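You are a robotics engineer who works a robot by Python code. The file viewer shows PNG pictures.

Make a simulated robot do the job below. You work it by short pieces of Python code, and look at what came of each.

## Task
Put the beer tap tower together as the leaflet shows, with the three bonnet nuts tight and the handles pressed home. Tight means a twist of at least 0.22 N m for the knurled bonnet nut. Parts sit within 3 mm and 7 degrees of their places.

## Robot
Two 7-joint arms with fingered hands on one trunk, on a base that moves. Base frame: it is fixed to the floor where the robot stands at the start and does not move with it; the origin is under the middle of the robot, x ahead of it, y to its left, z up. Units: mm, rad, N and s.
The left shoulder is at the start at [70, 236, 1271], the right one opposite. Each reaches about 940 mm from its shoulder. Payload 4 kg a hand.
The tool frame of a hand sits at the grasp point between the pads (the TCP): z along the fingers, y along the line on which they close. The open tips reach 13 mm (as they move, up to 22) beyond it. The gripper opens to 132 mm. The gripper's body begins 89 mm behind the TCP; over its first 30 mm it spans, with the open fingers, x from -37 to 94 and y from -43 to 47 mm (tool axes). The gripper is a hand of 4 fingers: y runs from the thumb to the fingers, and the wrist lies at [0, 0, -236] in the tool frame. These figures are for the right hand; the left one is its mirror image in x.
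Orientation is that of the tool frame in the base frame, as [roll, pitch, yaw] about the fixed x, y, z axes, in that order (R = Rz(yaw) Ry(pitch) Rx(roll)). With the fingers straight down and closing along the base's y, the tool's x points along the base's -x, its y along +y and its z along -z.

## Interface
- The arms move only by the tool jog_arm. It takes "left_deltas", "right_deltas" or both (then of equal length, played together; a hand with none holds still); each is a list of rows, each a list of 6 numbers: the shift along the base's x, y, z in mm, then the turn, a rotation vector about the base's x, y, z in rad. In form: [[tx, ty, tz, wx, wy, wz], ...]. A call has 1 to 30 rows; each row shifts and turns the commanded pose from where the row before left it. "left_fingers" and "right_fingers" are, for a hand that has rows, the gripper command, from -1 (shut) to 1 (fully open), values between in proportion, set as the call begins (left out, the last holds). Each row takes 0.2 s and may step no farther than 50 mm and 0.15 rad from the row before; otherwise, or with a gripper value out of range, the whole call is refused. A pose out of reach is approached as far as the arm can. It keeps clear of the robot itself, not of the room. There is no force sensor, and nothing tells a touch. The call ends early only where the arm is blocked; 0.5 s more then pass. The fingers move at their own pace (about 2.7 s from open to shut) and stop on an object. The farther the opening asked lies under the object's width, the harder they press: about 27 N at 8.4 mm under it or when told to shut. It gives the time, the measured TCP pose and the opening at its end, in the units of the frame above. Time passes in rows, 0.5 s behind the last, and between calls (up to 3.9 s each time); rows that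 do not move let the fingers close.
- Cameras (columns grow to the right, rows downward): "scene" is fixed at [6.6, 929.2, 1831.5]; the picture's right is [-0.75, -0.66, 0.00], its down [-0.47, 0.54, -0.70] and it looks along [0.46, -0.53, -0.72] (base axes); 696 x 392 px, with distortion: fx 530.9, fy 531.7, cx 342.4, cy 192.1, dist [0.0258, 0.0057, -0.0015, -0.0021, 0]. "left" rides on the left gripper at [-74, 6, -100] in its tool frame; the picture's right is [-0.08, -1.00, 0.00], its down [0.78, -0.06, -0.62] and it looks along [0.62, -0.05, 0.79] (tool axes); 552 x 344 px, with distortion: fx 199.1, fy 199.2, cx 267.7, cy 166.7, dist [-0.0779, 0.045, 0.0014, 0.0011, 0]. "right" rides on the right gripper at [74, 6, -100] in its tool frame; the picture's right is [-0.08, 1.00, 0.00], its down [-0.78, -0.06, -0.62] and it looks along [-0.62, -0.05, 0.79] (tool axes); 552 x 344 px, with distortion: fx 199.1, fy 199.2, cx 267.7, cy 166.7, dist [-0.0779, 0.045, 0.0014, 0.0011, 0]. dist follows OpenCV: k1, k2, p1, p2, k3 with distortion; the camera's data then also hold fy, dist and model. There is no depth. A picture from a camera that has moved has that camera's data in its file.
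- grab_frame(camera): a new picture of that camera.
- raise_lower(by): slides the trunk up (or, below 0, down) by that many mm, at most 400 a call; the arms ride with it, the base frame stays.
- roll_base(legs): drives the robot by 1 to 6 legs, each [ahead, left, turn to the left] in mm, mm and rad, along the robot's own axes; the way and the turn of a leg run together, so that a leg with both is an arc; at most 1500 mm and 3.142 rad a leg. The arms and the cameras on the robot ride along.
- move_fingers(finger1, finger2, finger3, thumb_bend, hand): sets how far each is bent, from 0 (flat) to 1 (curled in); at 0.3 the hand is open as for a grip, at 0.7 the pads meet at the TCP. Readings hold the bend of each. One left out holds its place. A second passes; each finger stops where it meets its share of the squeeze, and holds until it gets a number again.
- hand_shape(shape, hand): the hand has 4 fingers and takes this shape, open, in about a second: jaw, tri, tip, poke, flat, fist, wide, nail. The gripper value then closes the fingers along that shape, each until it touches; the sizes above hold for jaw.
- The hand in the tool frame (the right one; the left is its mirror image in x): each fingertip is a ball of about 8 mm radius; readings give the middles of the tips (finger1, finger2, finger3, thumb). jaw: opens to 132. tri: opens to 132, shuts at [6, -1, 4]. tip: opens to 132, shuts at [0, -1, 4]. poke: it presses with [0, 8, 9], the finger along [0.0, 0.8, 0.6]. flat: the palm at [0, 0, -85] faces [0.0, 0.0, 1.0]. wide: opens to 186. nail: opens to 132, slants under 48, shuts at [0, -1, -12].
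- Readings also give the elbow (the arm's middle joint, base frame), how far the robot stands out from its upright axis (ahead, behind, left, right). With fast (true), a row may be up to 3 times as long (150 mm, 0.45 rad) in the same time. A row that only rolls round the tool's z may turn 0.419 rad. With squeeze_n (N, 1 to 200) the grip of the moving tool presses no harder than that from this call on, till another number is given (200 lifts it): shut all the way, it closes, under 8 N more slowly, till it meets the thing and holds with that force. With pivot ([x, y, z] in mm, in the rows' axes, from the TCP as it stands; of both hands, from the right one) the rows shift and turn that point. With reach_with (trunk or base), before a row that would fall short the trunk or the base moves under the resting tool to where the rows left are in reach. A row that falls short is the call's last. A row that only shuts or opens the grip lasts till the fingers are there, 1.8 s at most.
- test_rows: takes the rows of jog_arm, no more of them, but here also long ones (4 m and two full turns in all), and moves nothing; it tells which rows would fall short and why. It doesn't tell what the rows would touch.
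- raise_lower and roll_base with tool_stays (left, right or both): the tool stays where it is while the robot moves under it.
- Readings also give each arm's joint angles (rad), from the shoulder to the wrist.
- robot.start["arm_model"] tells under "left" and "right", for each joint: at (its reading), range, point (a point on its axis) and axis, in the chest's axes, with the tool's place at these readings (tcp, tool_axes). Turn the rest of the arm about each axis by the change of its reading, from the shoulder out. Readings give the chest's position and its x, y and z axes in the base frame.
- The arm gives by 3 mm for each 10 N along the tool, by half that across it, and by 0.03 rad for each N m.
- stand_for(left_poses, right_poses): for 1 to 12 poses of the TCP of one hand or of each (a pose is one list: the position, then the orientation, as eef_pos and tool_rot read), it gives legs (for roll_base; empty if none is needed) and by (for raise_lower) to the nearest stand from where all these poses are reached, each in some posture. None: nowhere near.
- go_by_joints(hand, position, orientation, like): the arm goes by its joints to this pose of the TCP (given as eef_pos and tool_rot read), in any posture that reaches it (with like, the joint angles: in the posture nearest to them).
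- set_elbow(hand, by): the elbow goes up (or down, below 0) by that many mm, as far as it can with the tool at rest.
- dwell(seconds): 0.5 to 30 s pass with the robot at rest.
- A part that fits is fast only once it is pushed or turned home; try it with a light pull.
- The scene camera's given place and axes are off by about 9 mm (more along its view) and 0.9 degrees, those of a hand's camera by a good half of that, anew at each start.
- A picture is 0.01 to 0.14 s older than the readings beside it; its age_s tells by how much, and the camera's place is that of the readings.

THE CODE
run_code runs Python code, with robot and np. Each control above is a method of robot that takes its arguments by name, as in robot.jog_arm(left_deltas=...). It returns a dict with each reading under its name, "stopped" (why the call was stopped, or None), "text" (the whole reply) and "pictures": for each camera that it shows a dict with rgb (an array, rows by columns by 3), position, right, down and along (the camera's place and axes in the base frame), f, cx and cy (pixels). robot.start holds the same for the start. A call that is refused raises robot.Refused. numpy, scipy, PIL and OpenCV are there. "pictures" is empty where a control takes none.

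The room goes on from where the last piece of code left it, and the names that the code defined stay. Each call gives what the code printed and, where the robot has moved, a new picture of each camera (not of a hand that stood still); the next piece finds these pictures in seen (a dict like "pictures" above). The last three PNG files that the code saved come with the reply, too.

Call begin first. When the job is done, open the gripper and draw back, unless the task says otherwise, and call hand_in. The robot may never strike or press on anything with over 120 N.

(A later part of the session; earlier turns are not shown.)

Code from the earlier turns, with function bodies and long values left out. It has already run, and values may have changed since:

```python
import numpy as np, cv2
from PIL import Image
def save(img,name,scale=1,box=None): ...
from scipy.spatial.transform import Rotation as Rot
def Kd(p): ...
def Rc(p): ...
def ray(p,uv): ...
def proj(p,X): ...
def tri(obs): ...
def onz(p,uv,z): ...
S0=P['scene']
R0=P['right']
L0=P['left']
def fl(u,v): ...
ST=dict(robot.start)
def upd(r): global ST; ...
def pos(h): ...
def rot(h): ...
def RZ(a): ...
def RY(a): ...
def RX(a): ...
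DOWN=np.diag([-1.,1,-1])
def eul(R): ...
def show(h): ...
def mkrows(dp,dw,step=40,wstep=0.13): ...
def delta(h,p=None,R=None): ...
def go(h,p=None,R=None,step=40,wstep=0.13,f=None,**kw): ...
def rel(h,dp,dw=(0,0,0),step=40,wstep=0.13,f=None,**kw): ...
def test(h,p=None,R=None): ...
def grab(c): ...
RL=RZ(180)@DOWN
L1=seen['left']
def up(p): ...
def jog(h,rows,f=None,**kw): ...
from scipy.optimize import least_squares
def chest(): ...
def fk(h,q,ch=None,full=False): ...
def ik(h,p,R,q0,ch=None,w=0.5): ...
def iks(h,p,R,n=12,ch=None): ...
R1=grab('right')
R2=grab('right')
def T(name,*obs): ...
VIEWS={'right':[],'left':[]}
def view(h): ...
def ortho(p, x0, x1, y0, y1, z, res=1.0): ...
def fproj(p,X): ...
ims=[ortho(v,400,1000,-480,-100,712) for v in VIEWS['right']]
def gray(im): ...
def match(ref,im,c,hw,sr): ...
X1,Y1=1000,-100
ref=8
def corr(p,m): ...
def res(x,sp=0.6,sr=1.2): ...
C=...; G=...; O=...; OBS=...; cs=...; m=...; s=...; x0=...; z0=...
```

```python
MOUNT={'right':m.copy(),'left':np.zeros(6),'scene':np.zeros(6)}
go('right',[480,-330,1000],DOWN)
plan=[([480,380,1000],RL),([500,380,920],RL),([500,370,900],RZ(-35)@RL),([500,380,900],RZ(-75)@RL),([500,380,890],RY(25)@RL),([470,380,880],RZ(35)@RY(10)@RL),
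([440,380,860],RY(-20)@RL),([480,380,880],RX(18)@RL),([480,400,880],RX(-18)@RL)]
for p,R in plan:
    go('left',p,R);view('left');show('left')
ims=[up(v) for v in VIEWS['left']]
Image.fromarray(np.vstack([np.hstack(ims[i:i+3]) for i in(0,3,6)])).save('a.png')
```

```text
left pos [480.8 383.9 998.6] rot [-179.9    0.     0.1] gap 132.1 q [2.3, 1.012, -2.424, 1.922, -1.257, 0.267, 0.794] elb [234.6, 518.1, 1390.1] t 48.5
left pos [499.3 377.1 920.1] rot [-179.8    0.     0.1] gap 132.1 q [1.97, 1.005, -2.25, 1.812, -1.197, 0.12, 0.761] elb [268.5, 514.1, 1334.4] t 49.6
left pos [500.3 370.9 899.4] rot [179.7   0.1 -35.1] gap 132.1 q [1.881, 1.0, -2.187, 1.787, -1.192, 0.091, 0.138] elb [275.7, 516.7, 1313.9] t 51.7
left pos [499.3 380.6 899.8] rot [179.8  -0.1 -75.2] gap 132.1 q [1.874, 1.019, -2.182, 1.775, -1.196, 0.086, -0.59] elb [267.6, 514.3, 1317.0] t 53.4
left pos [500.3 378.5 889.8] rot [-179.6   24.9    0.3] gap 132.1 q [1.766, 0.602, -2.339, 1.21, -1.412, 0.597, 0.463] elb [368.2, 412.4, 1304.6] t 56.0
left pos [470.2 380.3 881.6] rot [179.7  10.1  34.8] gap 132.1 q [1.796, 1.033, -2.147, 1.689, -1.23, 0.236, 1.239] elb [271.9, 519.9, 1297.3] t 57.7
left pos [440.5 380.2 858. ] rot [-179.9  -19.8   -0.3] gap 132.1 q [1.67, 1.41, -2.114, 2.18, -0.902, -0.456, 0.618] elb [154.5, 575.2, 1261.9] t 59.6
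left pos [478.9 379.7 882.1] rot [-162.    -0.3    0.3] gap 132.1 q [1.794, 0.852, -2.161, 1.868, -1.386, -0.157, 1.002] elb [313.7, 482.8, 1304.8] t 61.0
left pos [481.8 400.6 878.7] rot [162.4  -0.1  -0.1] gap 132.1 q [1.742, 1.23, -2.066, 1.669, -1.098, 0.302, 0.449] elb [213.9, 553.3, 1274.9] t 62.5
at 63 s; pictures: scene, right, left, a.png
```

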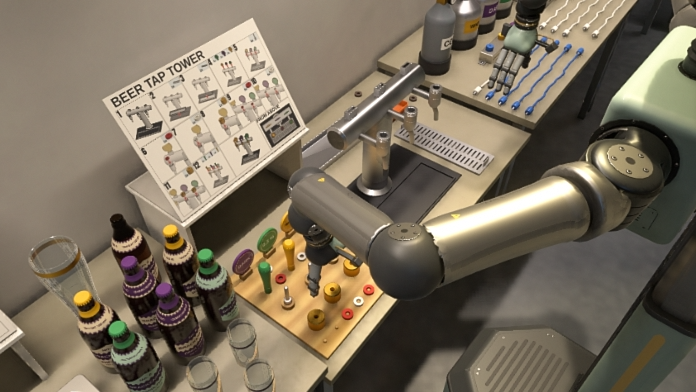

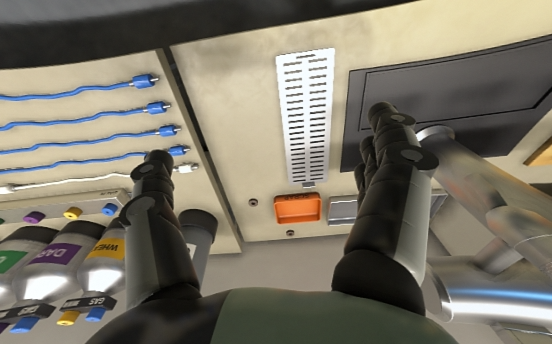

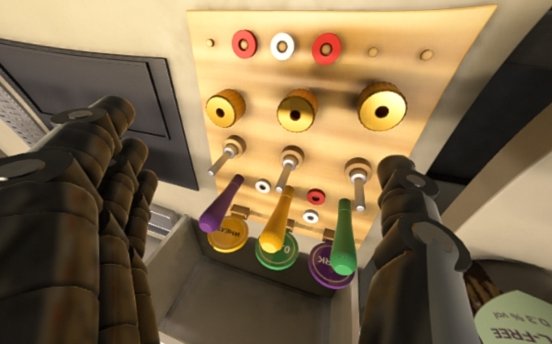

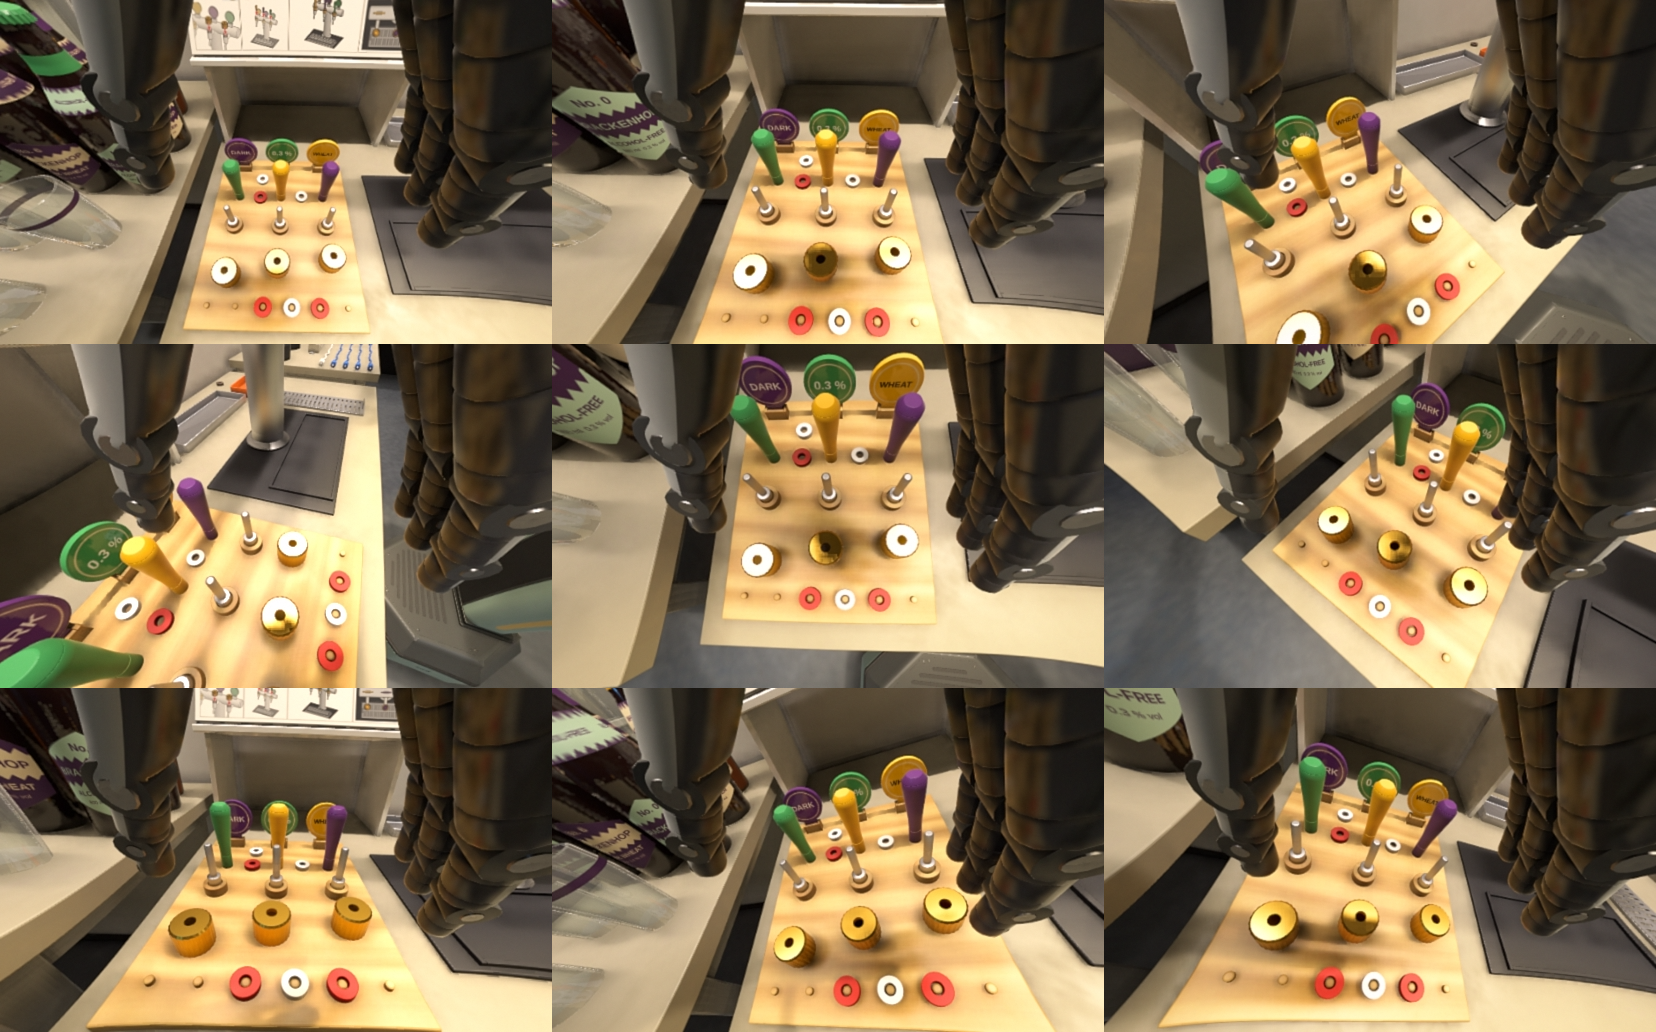

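```python
def fu(u,v): return (551-u,343-v)
VL=VIEWS['left']
def M9(n,u,v): return (VL[n],fu(u-552*(n%3),v-344*(n//3)))
feat={'wR1':[(0,262,307),(1,800,320),(4,810,598),(5,1350,583),(6,245,982),(7,846,991),(8,1330,982),(3,330,656)],
'wW':[(0,291,308),(1,839,321),(4,845,599),(5,1380,606),(6,295,983),(7,889,989),(8,1373,985),(3,336,614),(2,1418,311)],
'wR2':[(0,319,308),(1,877,321),(4,879,600),(5,1411,631),(6,343,984),(7,937,989),(8,1411,987),(3,340,581),(2,1447,286)],
'lW1':[(0,262,179),(1,806,160),(4,804,430),(5,1436,455),(6,256,850),(7,835,833),(8,1345,815),(3,127,608),(2,1287,185)],
'lR':[(0,260,197),(1,803,181),(4,802,457),(5,1421,472),(6,252,864),(7,834,853),(8,1340,834),(3,160,621),(2,1297,207)],
'lW2':[(0,301,196),(1,852,180),(4,859,455),(5,1471,497),(6,302,864),(7,885,841),(8,1393,845),(3,196,558),(2,1347,180)],
'nL':[(0,224,270),(1,750,271),(4,757,559),(5,1333,519),(6,189,921),(7,789,943),(8,1273,919)],
'nM':[(0,277,261),(1,820,259),(4,825,547),(5,1394,545),(6,271,912),(7,858,922),(8,1360,916),(3,280,615),(2,1367,269)],
'nR':[(0,333,256),(1,894,252),(4,901,539),(5,1469,585),(6,353,908),(7,945,904),(8,1435,919),(3,292,544),(2,1426,220)]}
names=list(feat)
def ba(views,obs,pts0,m0,sig=0.5,sp=0.5,sr=1.0):
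    N=len(views)
    def res(x):
        m=x[:6];dv=x[6:6+6*N].reshape(N,6);pts=x[6+6*N:].reshape(-1,3)
        cams=[corr(v,m+dv[n]) for n,v in enumerate(views)]
        r=[(fproj(cams[n],pts[k])[0]-uv)/sig for n,k,uv in obs]
        return np.r_[np.ravel(r),m[:3]/4,m[3:]/8,(dv[:,:3]/sp).ravel(),(dv[:,3:]/sr).ravel()]
    s=least_squares(res,np.r_[m0,np.zeros(6*N),np.ravel(pts0)],loss='soft_l1',max_nfev=30)
    C=np.linalg.inv(s.jac.T@s.jac)
    print('mount',s.x[:6],'sd',np.sqrt(np.diag(C))[:6],'rms',np.sqrt(np.mean(res(s.x)[:2*len(obs)]**2))*sig)
    return s.x[:6],s.x[6:6+6*N].reshape(N,6),s.x[6+6*N:].reshape(-1,3)
obs=[(o[0],k,np.array(M9(*o)[1],float)) for k,nm in enumerate(names) for o in feat[nm]]
pts0=[tri([M9(*o) for o in feat[nm]])[0] for nm in names]
mL,dvL,pts=ba(VL[:9],obs,pts0,np.zeros(6))
for nm,a,b in zip(names,pts0,pts): print(nm,a,b)
CL=[corr(v,mL+dvL[n]) for n,v in enumerate(VL[:9])]
O=[ortho(v,390,740,230,540,pts[1][2],0.6) for v in CL]
Image.fromarray(np.vstack([np.hstack([O[i] for i in j]) for j in((1,3,4),(5,6,8))])).save('a.png')
```

```text
mount [ 3.  -3.2 16.2 -2.2  0.2 -5.4] sd [1.  1.1 1.9 3.2 4.2 4.8] rms 0.32245201532437195
wR1 [431.4 415.3 731. ] [436.8 414.7 738.3]
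wW [433.7 368.5 732.3] [439.5 371.4 739.1]
wR2 [436.1 323.  732.4] [441.9 329.4 738.5]
lW1 [686.4 451.3 735.7] [674.4 449.5 739.9]
lR [638.1 449.4 733.3] [629.2 447.3 737.8]
lW2 [645.5 359.8 734.7] [636.  364.2 739.7]
nL [476.4 482.9 759.5] [478.  478.7 762. ]
nM [498.1 398.  758.8] [498.8 399.1 762.8]
nR [513.8 301.7 757.9] [514.3 309.8 761.1]
at 63 s; pictures: a.png
```

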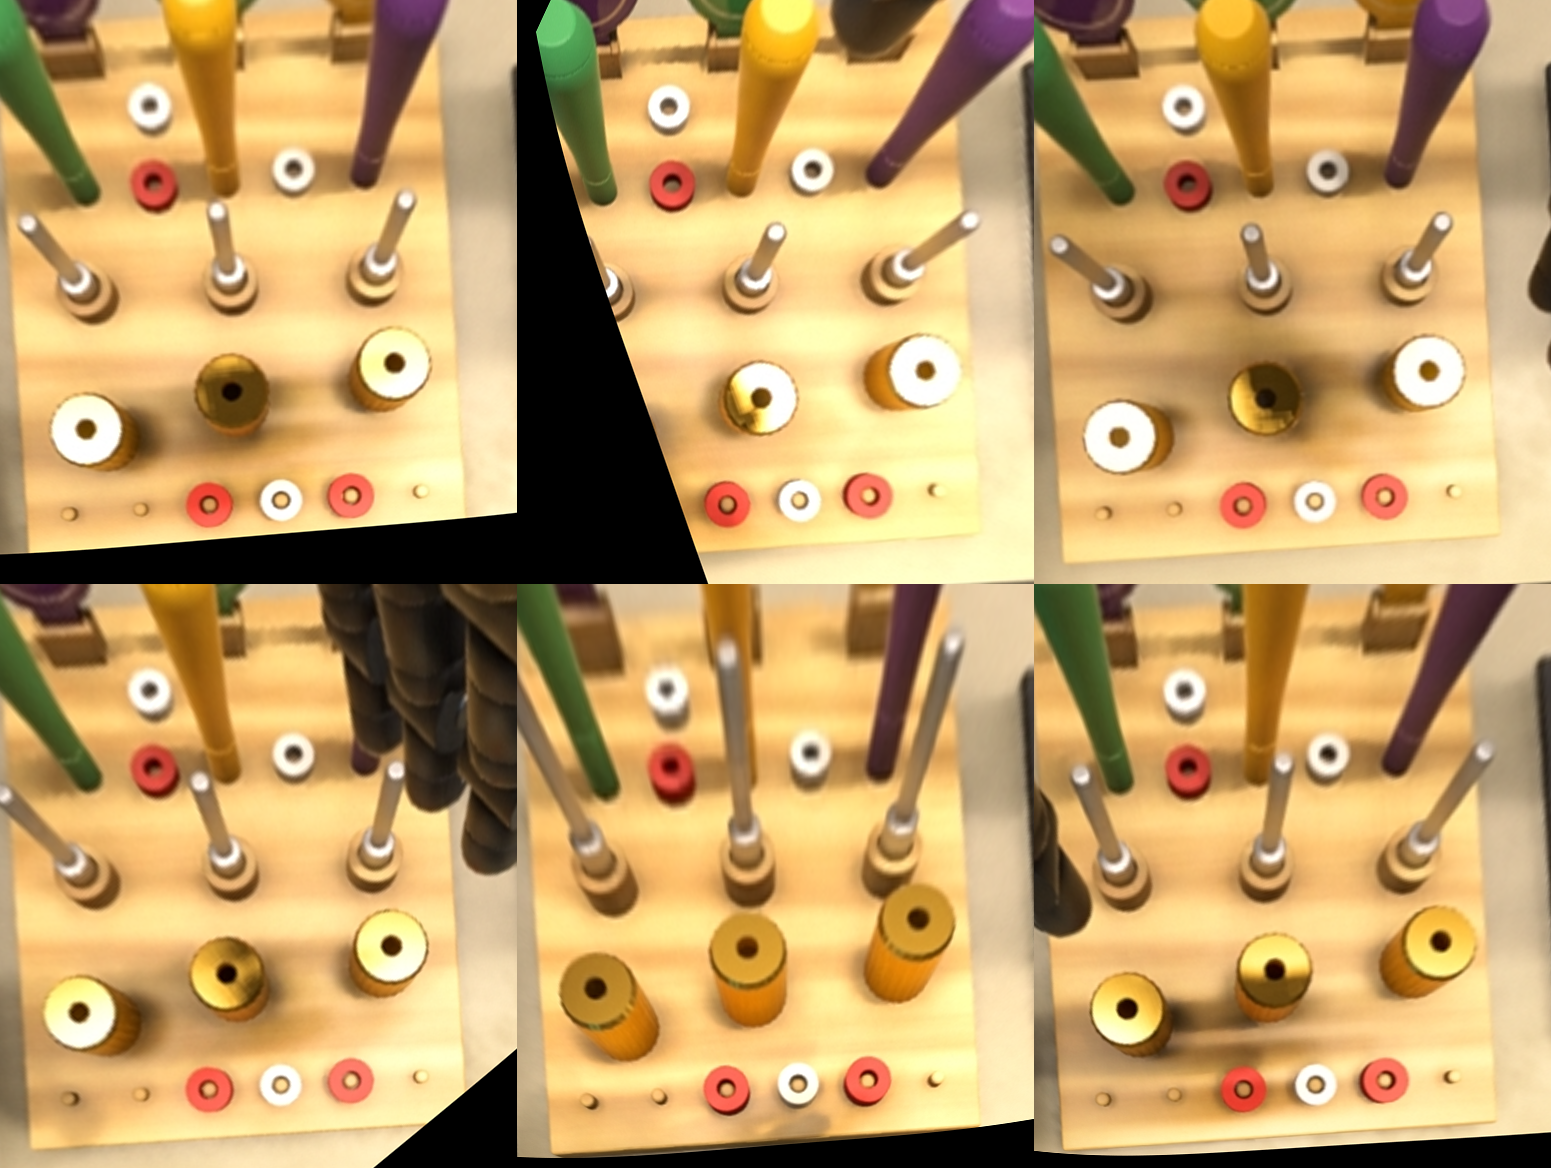

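```python
MOUNT['left']=mL.copy()
NOM={}
for h in('left','right'):
    ps=[v['tR'].T@(v['position']-v['tp']) for v in VIEWS[h]];Rs=Rot.from_matrix([v['tR'].T@Rc(v) for v in VIEWS[h]])
    NOM[h]=(np.mean(ps,0),Rs.mean().as_matrix());print(h,np.round(NOM[h][0],2).tolist(),np.std(ps,0).round(2).tolist(),np.round(NOM[h][1],4).tolist(),((Rs*Rs.mean().inv()).as_rotvec().std(0)*1000).round(2).tolist())
def circ3(c,r,n=(0,0,1),N=48):
    n=np.array(n,float);n/=np.linalg.norm(n);a=np.cross(n,[0,1,0] if abs(n[1])<.9 else [1,0,0]);a/=np.linalg.norm(a);b=np.cross(n,a)
    t=np.linspace(0,2*np.pi,N+1);return np.array(c,float)+r*(np.outer(np.cos(t),a)+np.outer(np.sin(t),b))
def draw(p,polys=(),scale=3,box=None,flip=True,gam=1.0,dots=False):
    im=p['rgb'];H,W=im.shape[:2]
    if gam!=1: im=(255*(im/255.)**gam).astype(np.uint8)
    if flip: im=im[::-1,::-1]
    if box is None: box=(0,0,W,H)
    x0,y0,x1,y1=map(int,box)
    M=np.array([[scale,0,(0.5-x0)*scale-.5],[0,scale,(0.5-y0)*scale-.5]],float)
    out=cv2.warpAffine(np.ascontiguousarray(im),M,(int((x1-x0)*scale),int((y1-y0)*scale)),flags=cv2.INTER_CUBIC)
    for pl in polys:
        col=(0,255,0)
        if isinstance(pl,tuple): pl,col=pl
        uv=fproj(p,pl)
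        if flip: uv=np.array([W-1,H-1])-uv
        uv=uv*scale+M[:,2]
        if len(uv)==1 or dots:
            for q in uv: cv2.circle(out,tuple((q*16).astype(int).tolist()),20,col,-1,cv2.LINE_AA,4)
        else: cv2.polylines(out,[(uv*16).astype(np.int32)],False,col,1,cv2.LINE_AA,4)
    return out
def tips(p,h):
    out=[]
    for t in ST[h+'_fingertips']:
        c=p['tp']+p['tR']@np.array(t);out.append(circ3(c,8,c-p['position']))
    return out
def png(im,n): Image.fromarray(im).save(n)
a=corr(VIEWS['left'][0],MOUNT['left']);b=corr(VIEWS['right'][1],MOUNT['right'])
png(np.vstack([draw(a,tips(a,'left'),3,(70,100,500,280),gam=.6),draw(b,tips(b,'right'),3,(70,100,500,280),gam=.6)]),'a.png')
```

```text
left [-72.84, 5.08, -101.01] [0.8, 0.57, 0.63] [[-0.0776, 0.7851, 0.6145], [-0.997, -0.0609, -0.048], [-0.0003, -0.6163, 0.7875]] [0.93, 1.53, 1.27]
right [73.55, 5.35, -99.32] [0.98, 0.59, 0.57] [[-0.0772, -0.785, -0.6146], [0.997, -0.0607, -0.0477], [0.0001, -0.6165, 0.7874]] [1.99, 1.22, 1.28]
at 63 s; pictures: a.png
```

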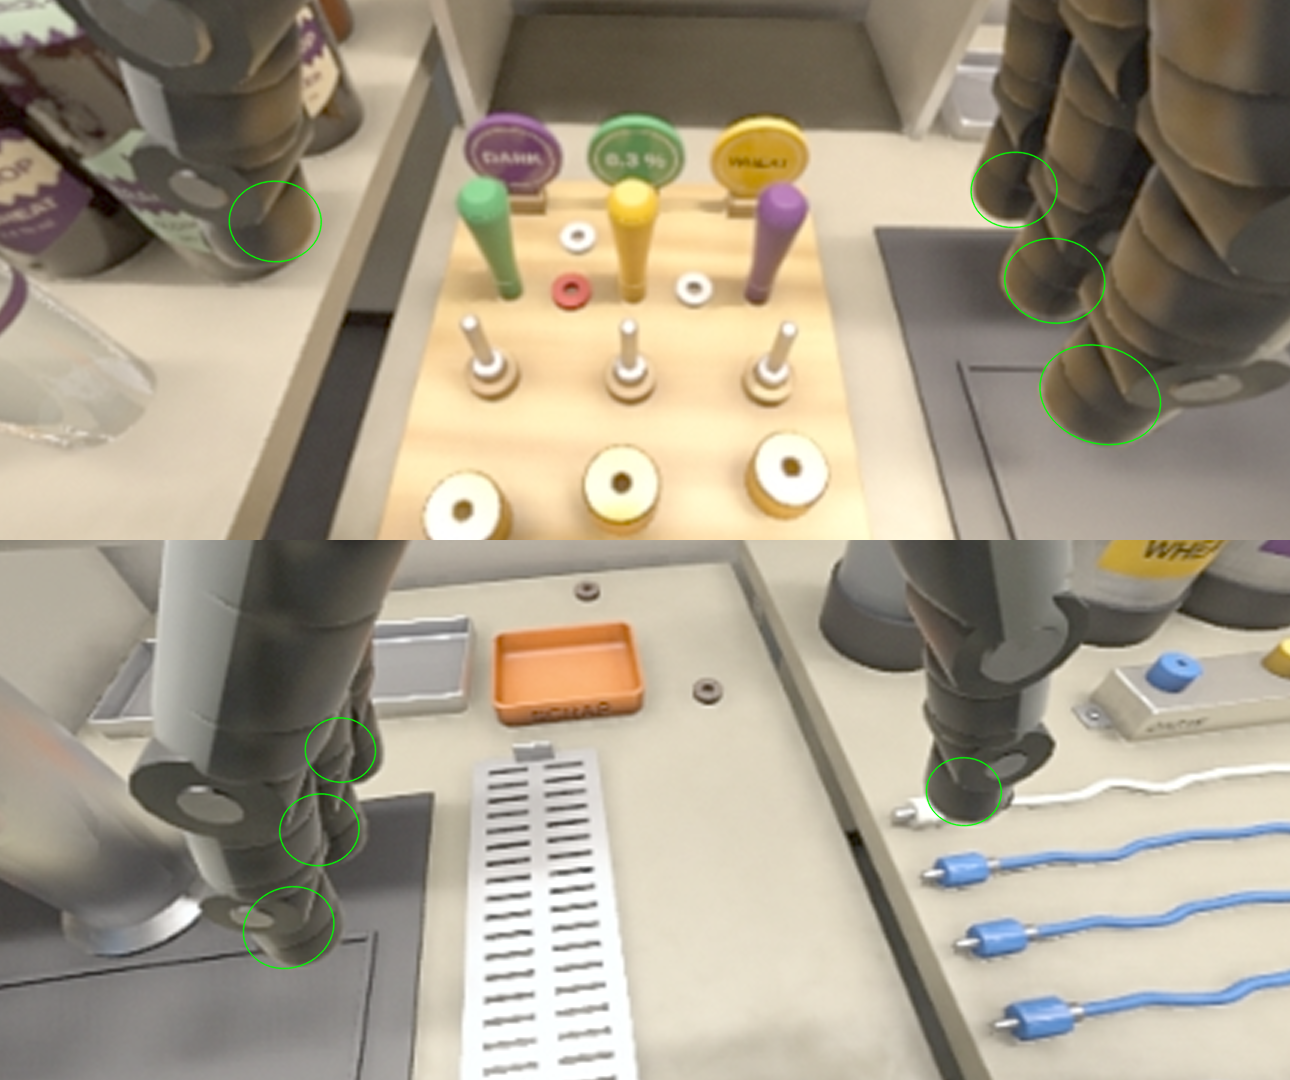

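```python
def fuse(p):
    h=p['h'];n0,N=NOM[h]
    Rp=Rc(p)@N.T; tp=np.array(p['position'])-Rp@n0
    R=Rot.from_matrix([Rp,p['tR']]).mean().as_matrix();t=(tp+p['tp'])/2
    q=dict(p);q['tp']=t;q['tR']=R;q['position']=t+R@n0;q['right'],q['down'],q['along']=(R@N).T
    return corr(q,MOUNT[h])
ALL=[]
def cam(h):
    p=dict(robot.grab_frame(camera=h)['pictures'][h]);p['tp']=pos(h);p['tR']=rot(h);p['h']=h
    q=fuse(p);q['raw']=p;ALL.append(q);return q
CR=[fuse(v) for v in VIEWS['right']];CL=[fuse(v) for v in VIEWS['left']]
go('left',[430,380,1000],RL)
go('left',[430,330,1120],RL)
go('right',[430,-250,1130],DOWN)
go('right',[480,-100,1120],DOWN);a1=cam('right');show('right')
go('right',[500,20,1120],DOWN);a2=cam('right');show('right')
go('right',[570,-40,1130],DOWN);a3=cam('right');show('right')
png(draw(a1),'a.png');png(draw(a2),'b.png');png(draw(a3),'c.png')
```

```text
right pos [ 479.3  -99.6 1119.7] rot [-179.9   -0.1 -180. ] gap 132.0 q [2.346, 0.4, -2.047, 1.913, -1.197, 0.614, 1.457] elb [316.1, -345.5, 1485.8] t 70.3
right pos [ 497.9   20.  1120.4] rot [179.8   0.2 179.9] gap 132.0 q [2.271, 0.089, -1.977, 1.634, -1.183, 0.667, 1.534] elb [345.3, -239.9, 1479.3] t 72.3
right pos [ 570.2  -39.2 1129.2] rot [179.8   0.2 180. ] gap 132.0 q [2.276, 0.11, -2.149, 1.443, -1.182, 0.749, 1.276] elb [345.8, -248.5, 1478.1] t 73.5
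at 73 s; pictures: scene, right, left, a.png, b.png, c.png
```

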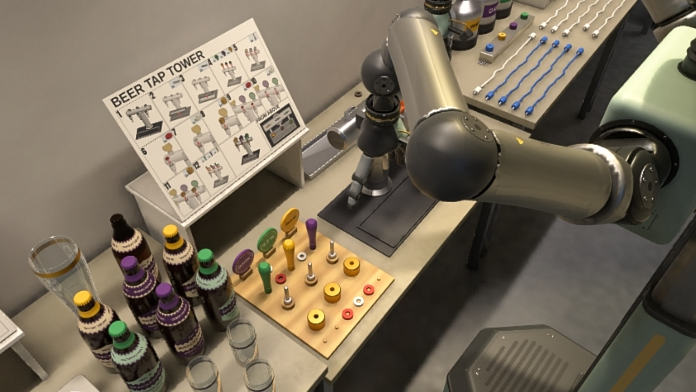

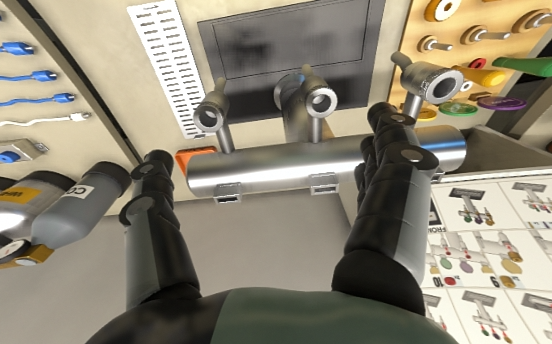

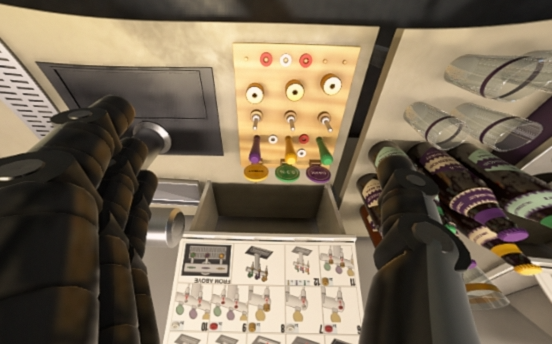

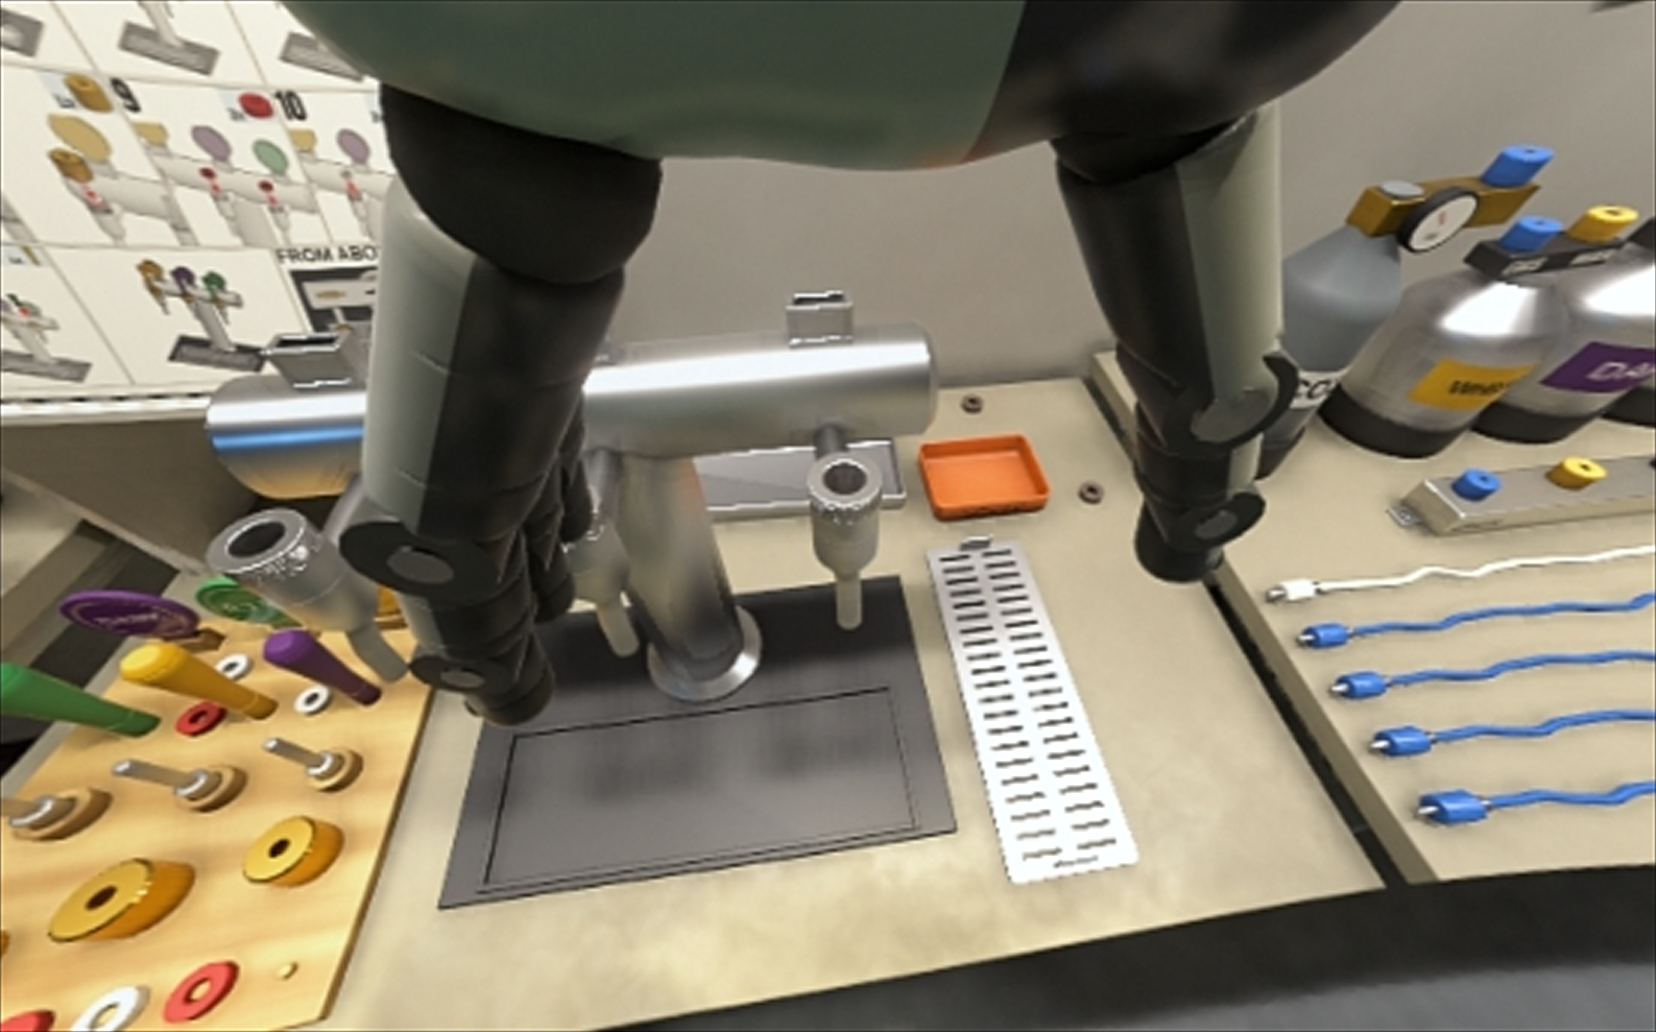

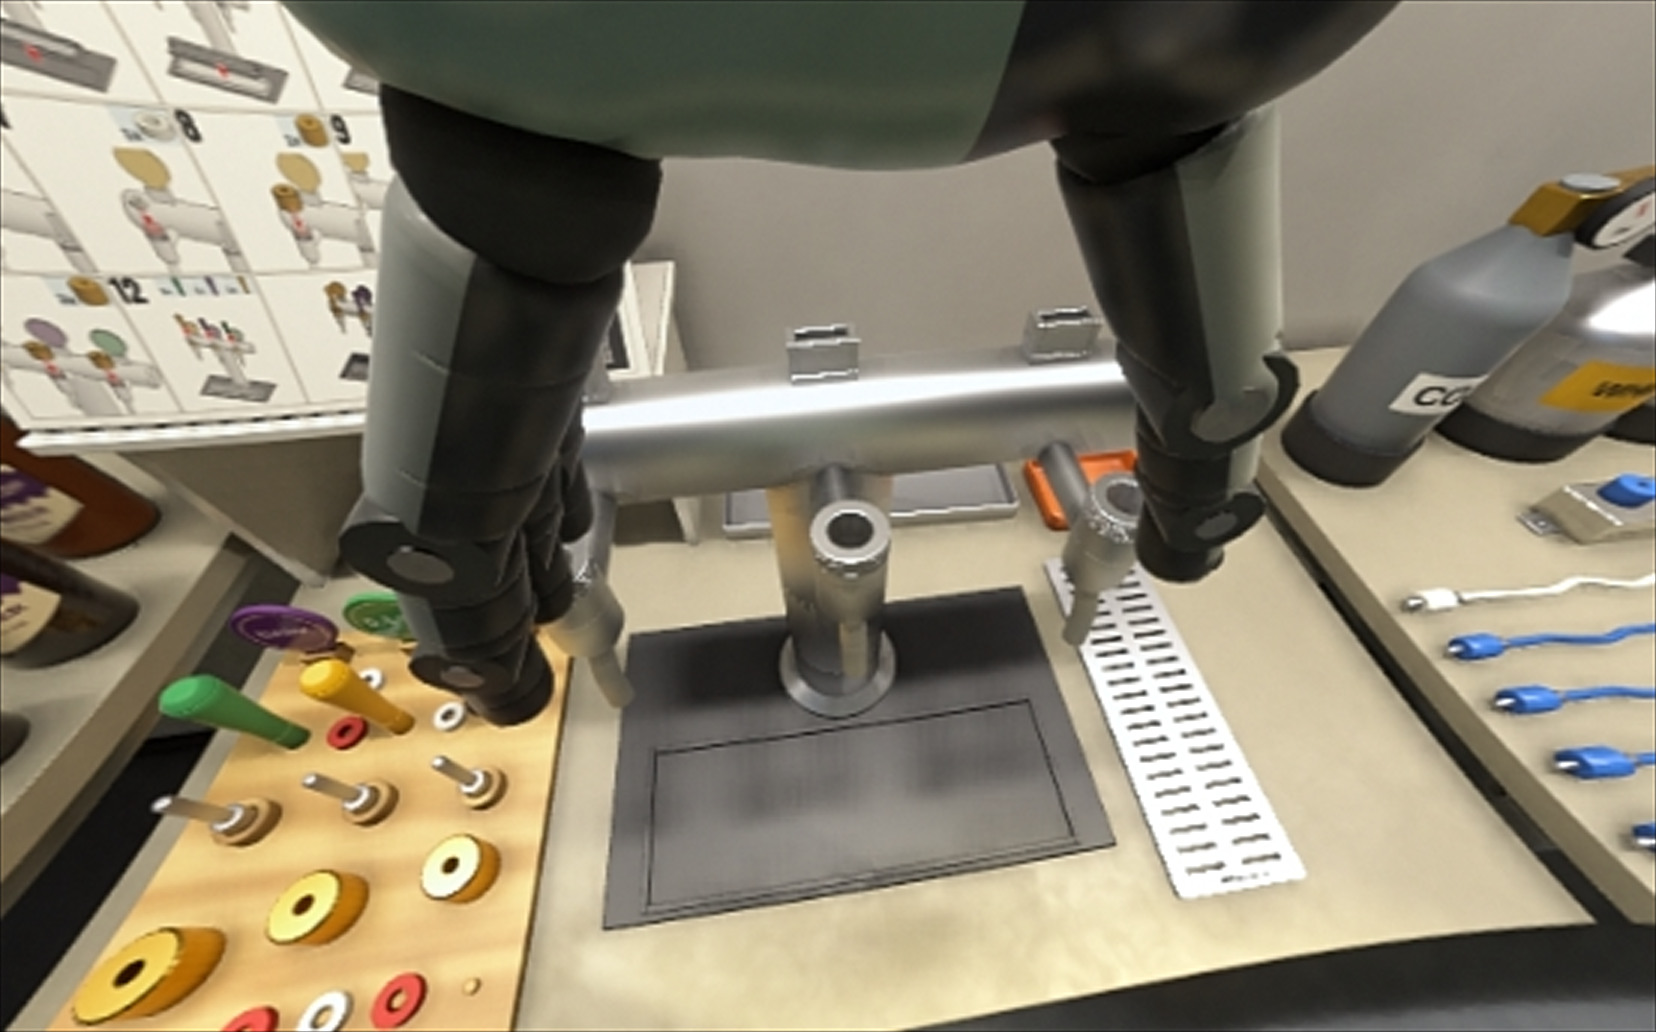

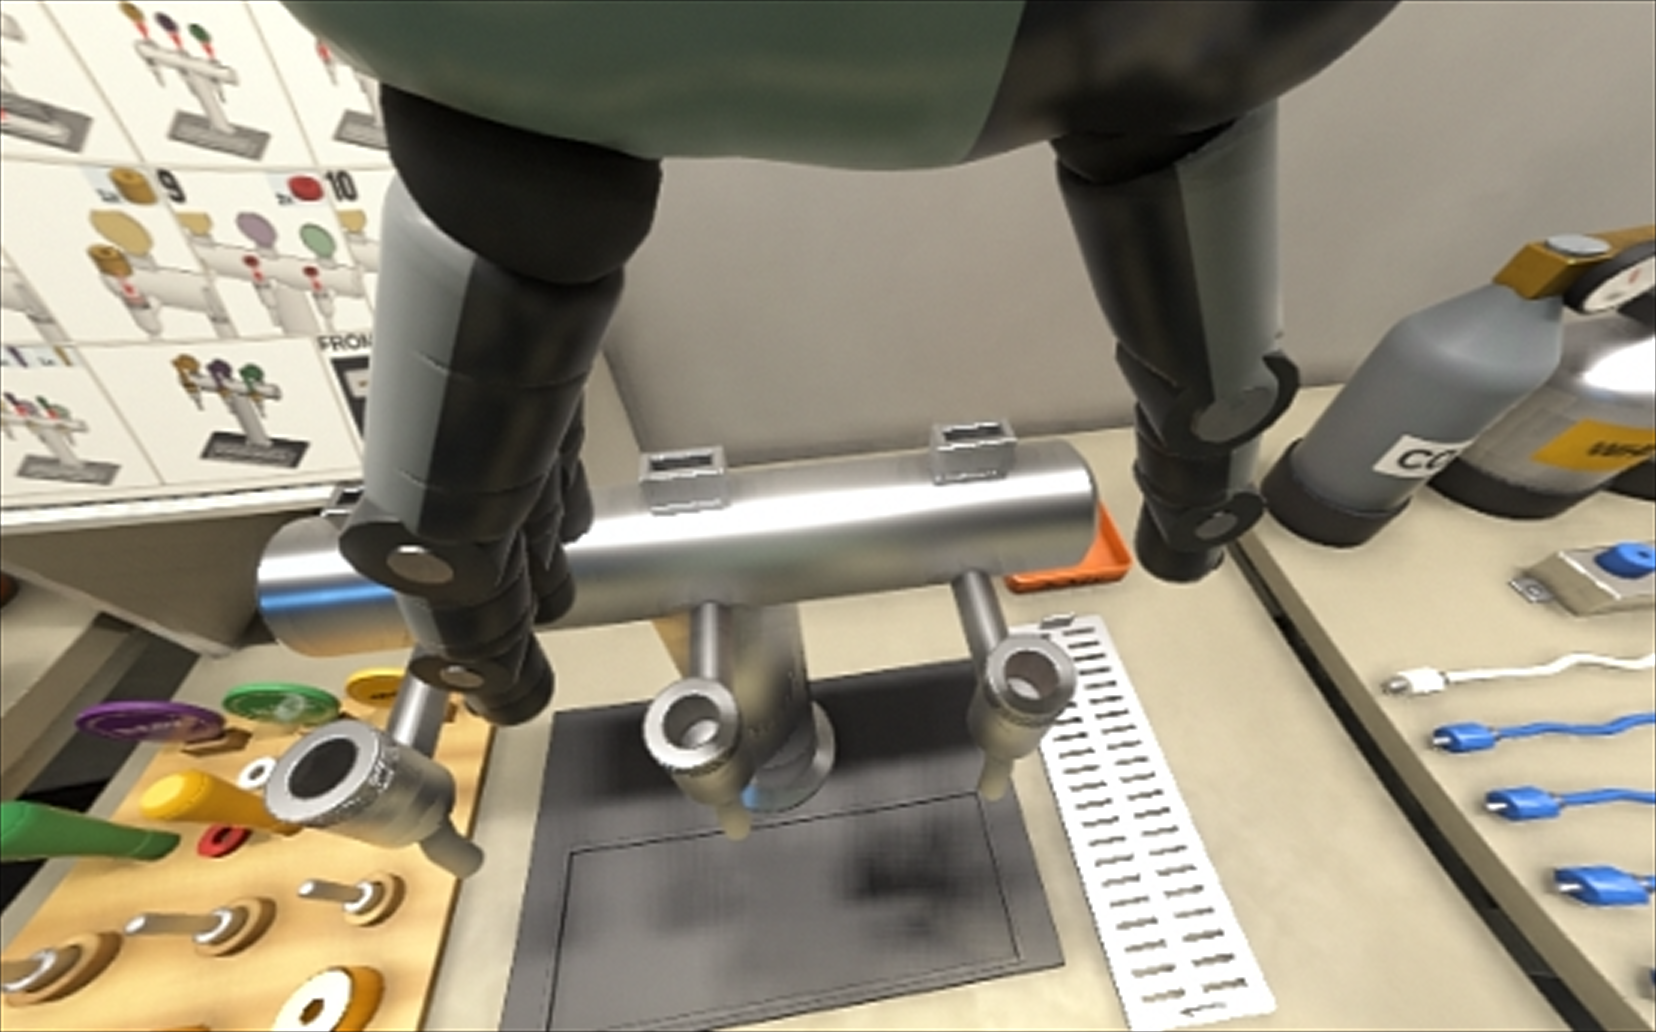

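```python
r0=corr(R0,MOUNT['right']);r1=corr(R1,MOUNT['right']);r2=corr(R2,MOUNT['right'])
tR=T('tap R',(r0,(957,455)),(r1,(588,665)),(a1,(845,479)),(a3,(1031,674)))
tM=T('tap M',(r0,(800,468)),(r1,(333,698)),(a2,(850,529)),(a3,(690,722)))
tL=T('tap L',(r0,(636,487)),(a1,(256,541)),(a3,(323,768)))
T('slot R',(r0,(933,348)),(r2,(573,760)),(a1,(818,299)),(a2,(1066,318)),(a3,(974,433)))
T('slot M',(r0,(788,360)),(r2,(220,808)),(a2,(822,333)),(a3,(683,461)))
T('slot L',(r0,(636,374)),(a1,(303,342)))
T('spout R',(r1,(642,755)),(a1,(848,620)),(a2,(1074,636)),(a3,(991,790)))
T('bar end R',(r2,(745,785)),(a1,(930,380)),(a3,(1090,505)))
T('tray far R top',(r1,(787,503)),(r2,(815,604)),(a1,(891,439)))
T('tray near R top',(r1,(792,577)),(r2,(825,700)),(a1,(905,494)),(a2,(1016,503)))
T('tray near L top',(r0,(727,493)),(a2,(725,527)))
T('mat far R',(r1,(779,657)),(r2,(809,804)),(a1,(899,576)),(a2,(1021,586)))
T('mat near R',(r1,(798,915)),(a1,(956,831)),(a2,(1115,845)),(a3,(1064,965)))
T('mat near L',(r1,(296,1003)),(a1,(439,908)),(a2,(603,929)))
O=[ortho(v,460,640,-200,230,726,0.4) for v in (a2,CR[3],CR[8])]
png(np.vstack(O),'a.png')
```

```text
tap R [ 580.2 -102.2 1035.6] [[-0.7, 0.6], [-0.4, -0.2], [0.7, -0.5], [1.1, -0.3]]
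tap M [ 570.7   17.5 1038.2] [[-0.7, -0.0], [0.1, 0.5], [0.9, -0.2], [0.2, -0.4]]
tap L [ 564.5  139.6 1035.1] [[0.1, 0.2], [-0.4, -0.1], [0.1, -0.3]]
slot R [ 672.9  -96.3 1066.6] [[-0.9, 0.3], [0.8, 0.5], [0.0, -0.6], [0.8, 0.6], [0.1, -1.1]]
slot M [ 665.7   23.  1066.7] [[-0.7, 0.5], [0.0, 0.6], [0.6, -0.2], [0.6, -1.3]]
slot L [ 657.6  144.8 1066. ] [[-0.0, 0.2], [-0.0, -0.4]]
spout R [ 565.2 -103.8  941.1] [[0.2, -0.4], [-0.3, 0.2], [0.4, 0.0], [-0.3, 0.2]]
bar end R [ 669.8 -157.1 1020.7] [[-1.7, -1.6], [-0.3, 1.5], [2.1, -0.3]]
tray far R top [ 947.2 -182.5  719.3] [[-0.8, -1.5], [0.1, 0.2], [0.7, 1.5]]
tray near R top [ 827.2 -185.4  740.7] [[-0.0, 0.5], [1.0, 0.7], [-0.1, -0.5], [-0.8, -0.6]]
tray near L top [829.1 133.  731.3] [[-0.4, -0.1], [0.6, 0.1]]
mat far R [ 734.7 -168.3  723.7] [[0.0, 0.0], [0.1, 0.1], [-0.1, -0.0], [-0.0, -0.0]]
mat near R [ 494.2 -182.5  723.8] [[-0.2, -0.0], [0.1, 0.1], [0.2, 0.3], [-0.1, -0.5]]
mat near L [469.7 202.7 722.9] [[0.0, -0.6], [0.1, 0.2], [-0.0, 0.4]]
at 73 s; pictures: a.png
```

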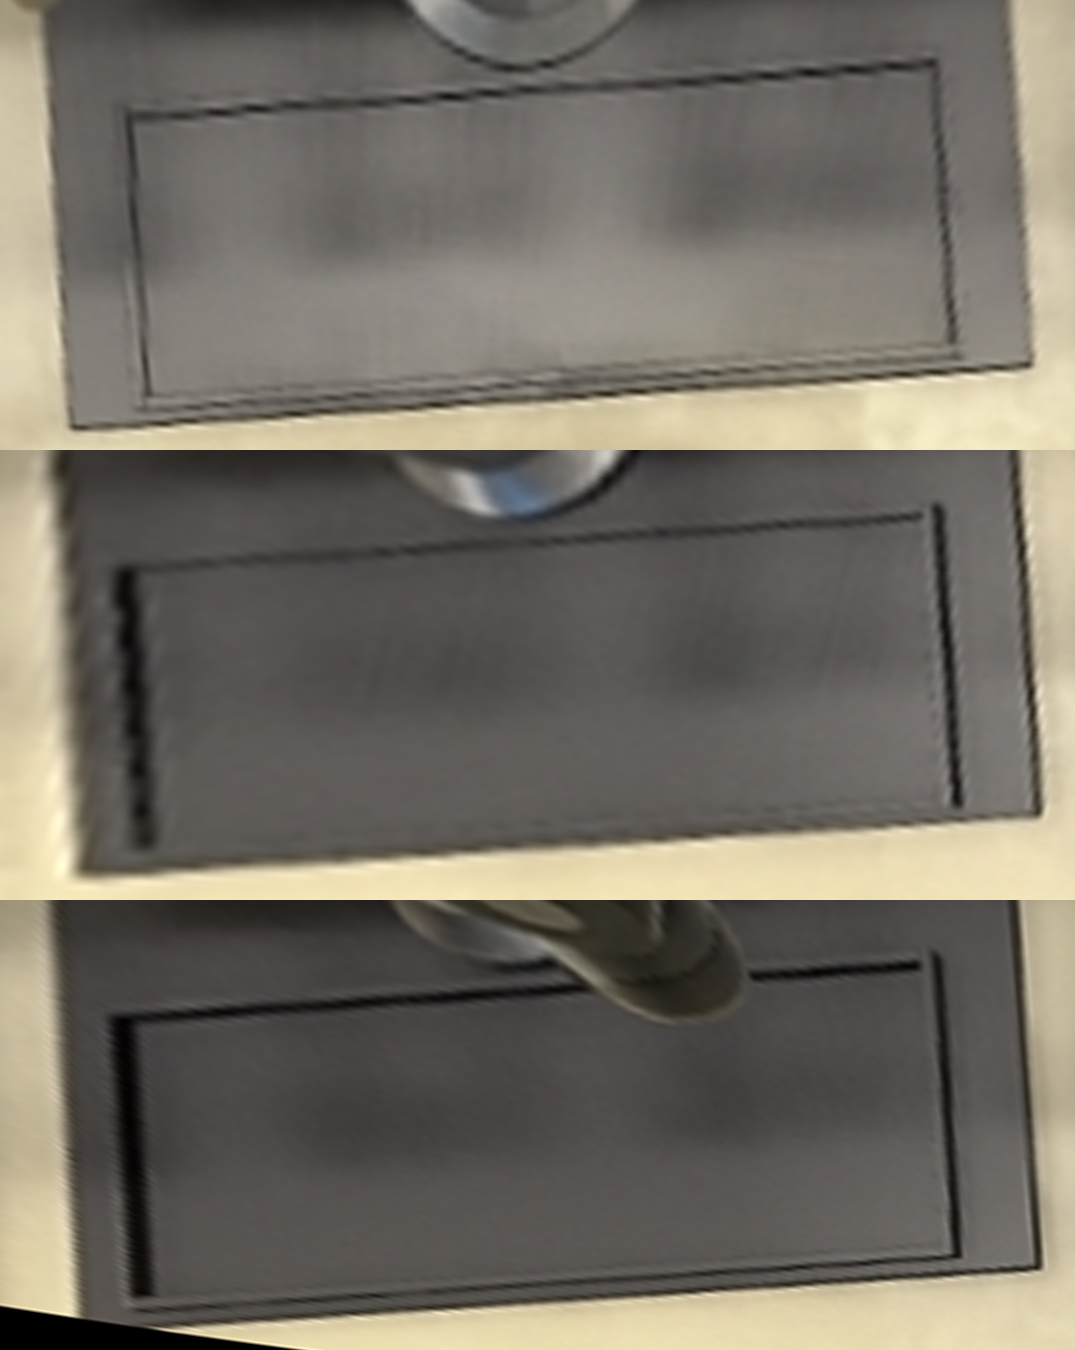

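```python
l0=corr(L0,MOUNT['left']);l1=corr(L1,MOUNT['left'])
print('legs',onz(r0,fl(1060,832),0),onz(r0,fl(1100,825),0),onz(r0,fl(590,908),0),onz(r0,fl(540,918),0),onz(S0,(470,262),0))
print('base front',tri([(l0,(335,69)),(r0,fl(850,978))]))
print('base corner',tri([(l0,(316,68)),(r0,fl(790,985)),(S0,(478,332))]))
print('base corner',tri([(l0,(353,71)),(r0,fl(918,973)),(S0,(515,327))]))
png(draw(l0,scale=3,flip=False,box=(150,0,552,344),gam=.7),'a.png')
png(draw(CR[3],scale=3,gam=.6),'b.png')
```

```text
legs [ 483.6 -457.2    0. ] [ 489.1 -546.5    0. ] [418.  504.5   0. ] [407.6 598.9  -0. ] [ 496.5 -464.1    0. ]
base front (array([267.2,   4. , 114.9]), [array([ 0.3, -0.3]), array([ 0.2, -0.5])])
base corner (array([268. , 101.8, 383.4]), [array([14.3, 11.9]), array([4.7, 0.2]), array([-20.1,   8.2])])
base corner (array([ 240.2, -108.9,  206.7]), [array([6.7, 9.4]), array([-1.8, -6.7]), array([-24.8,   1.6])])
at 73 s; pictures: a.png, b.png
```

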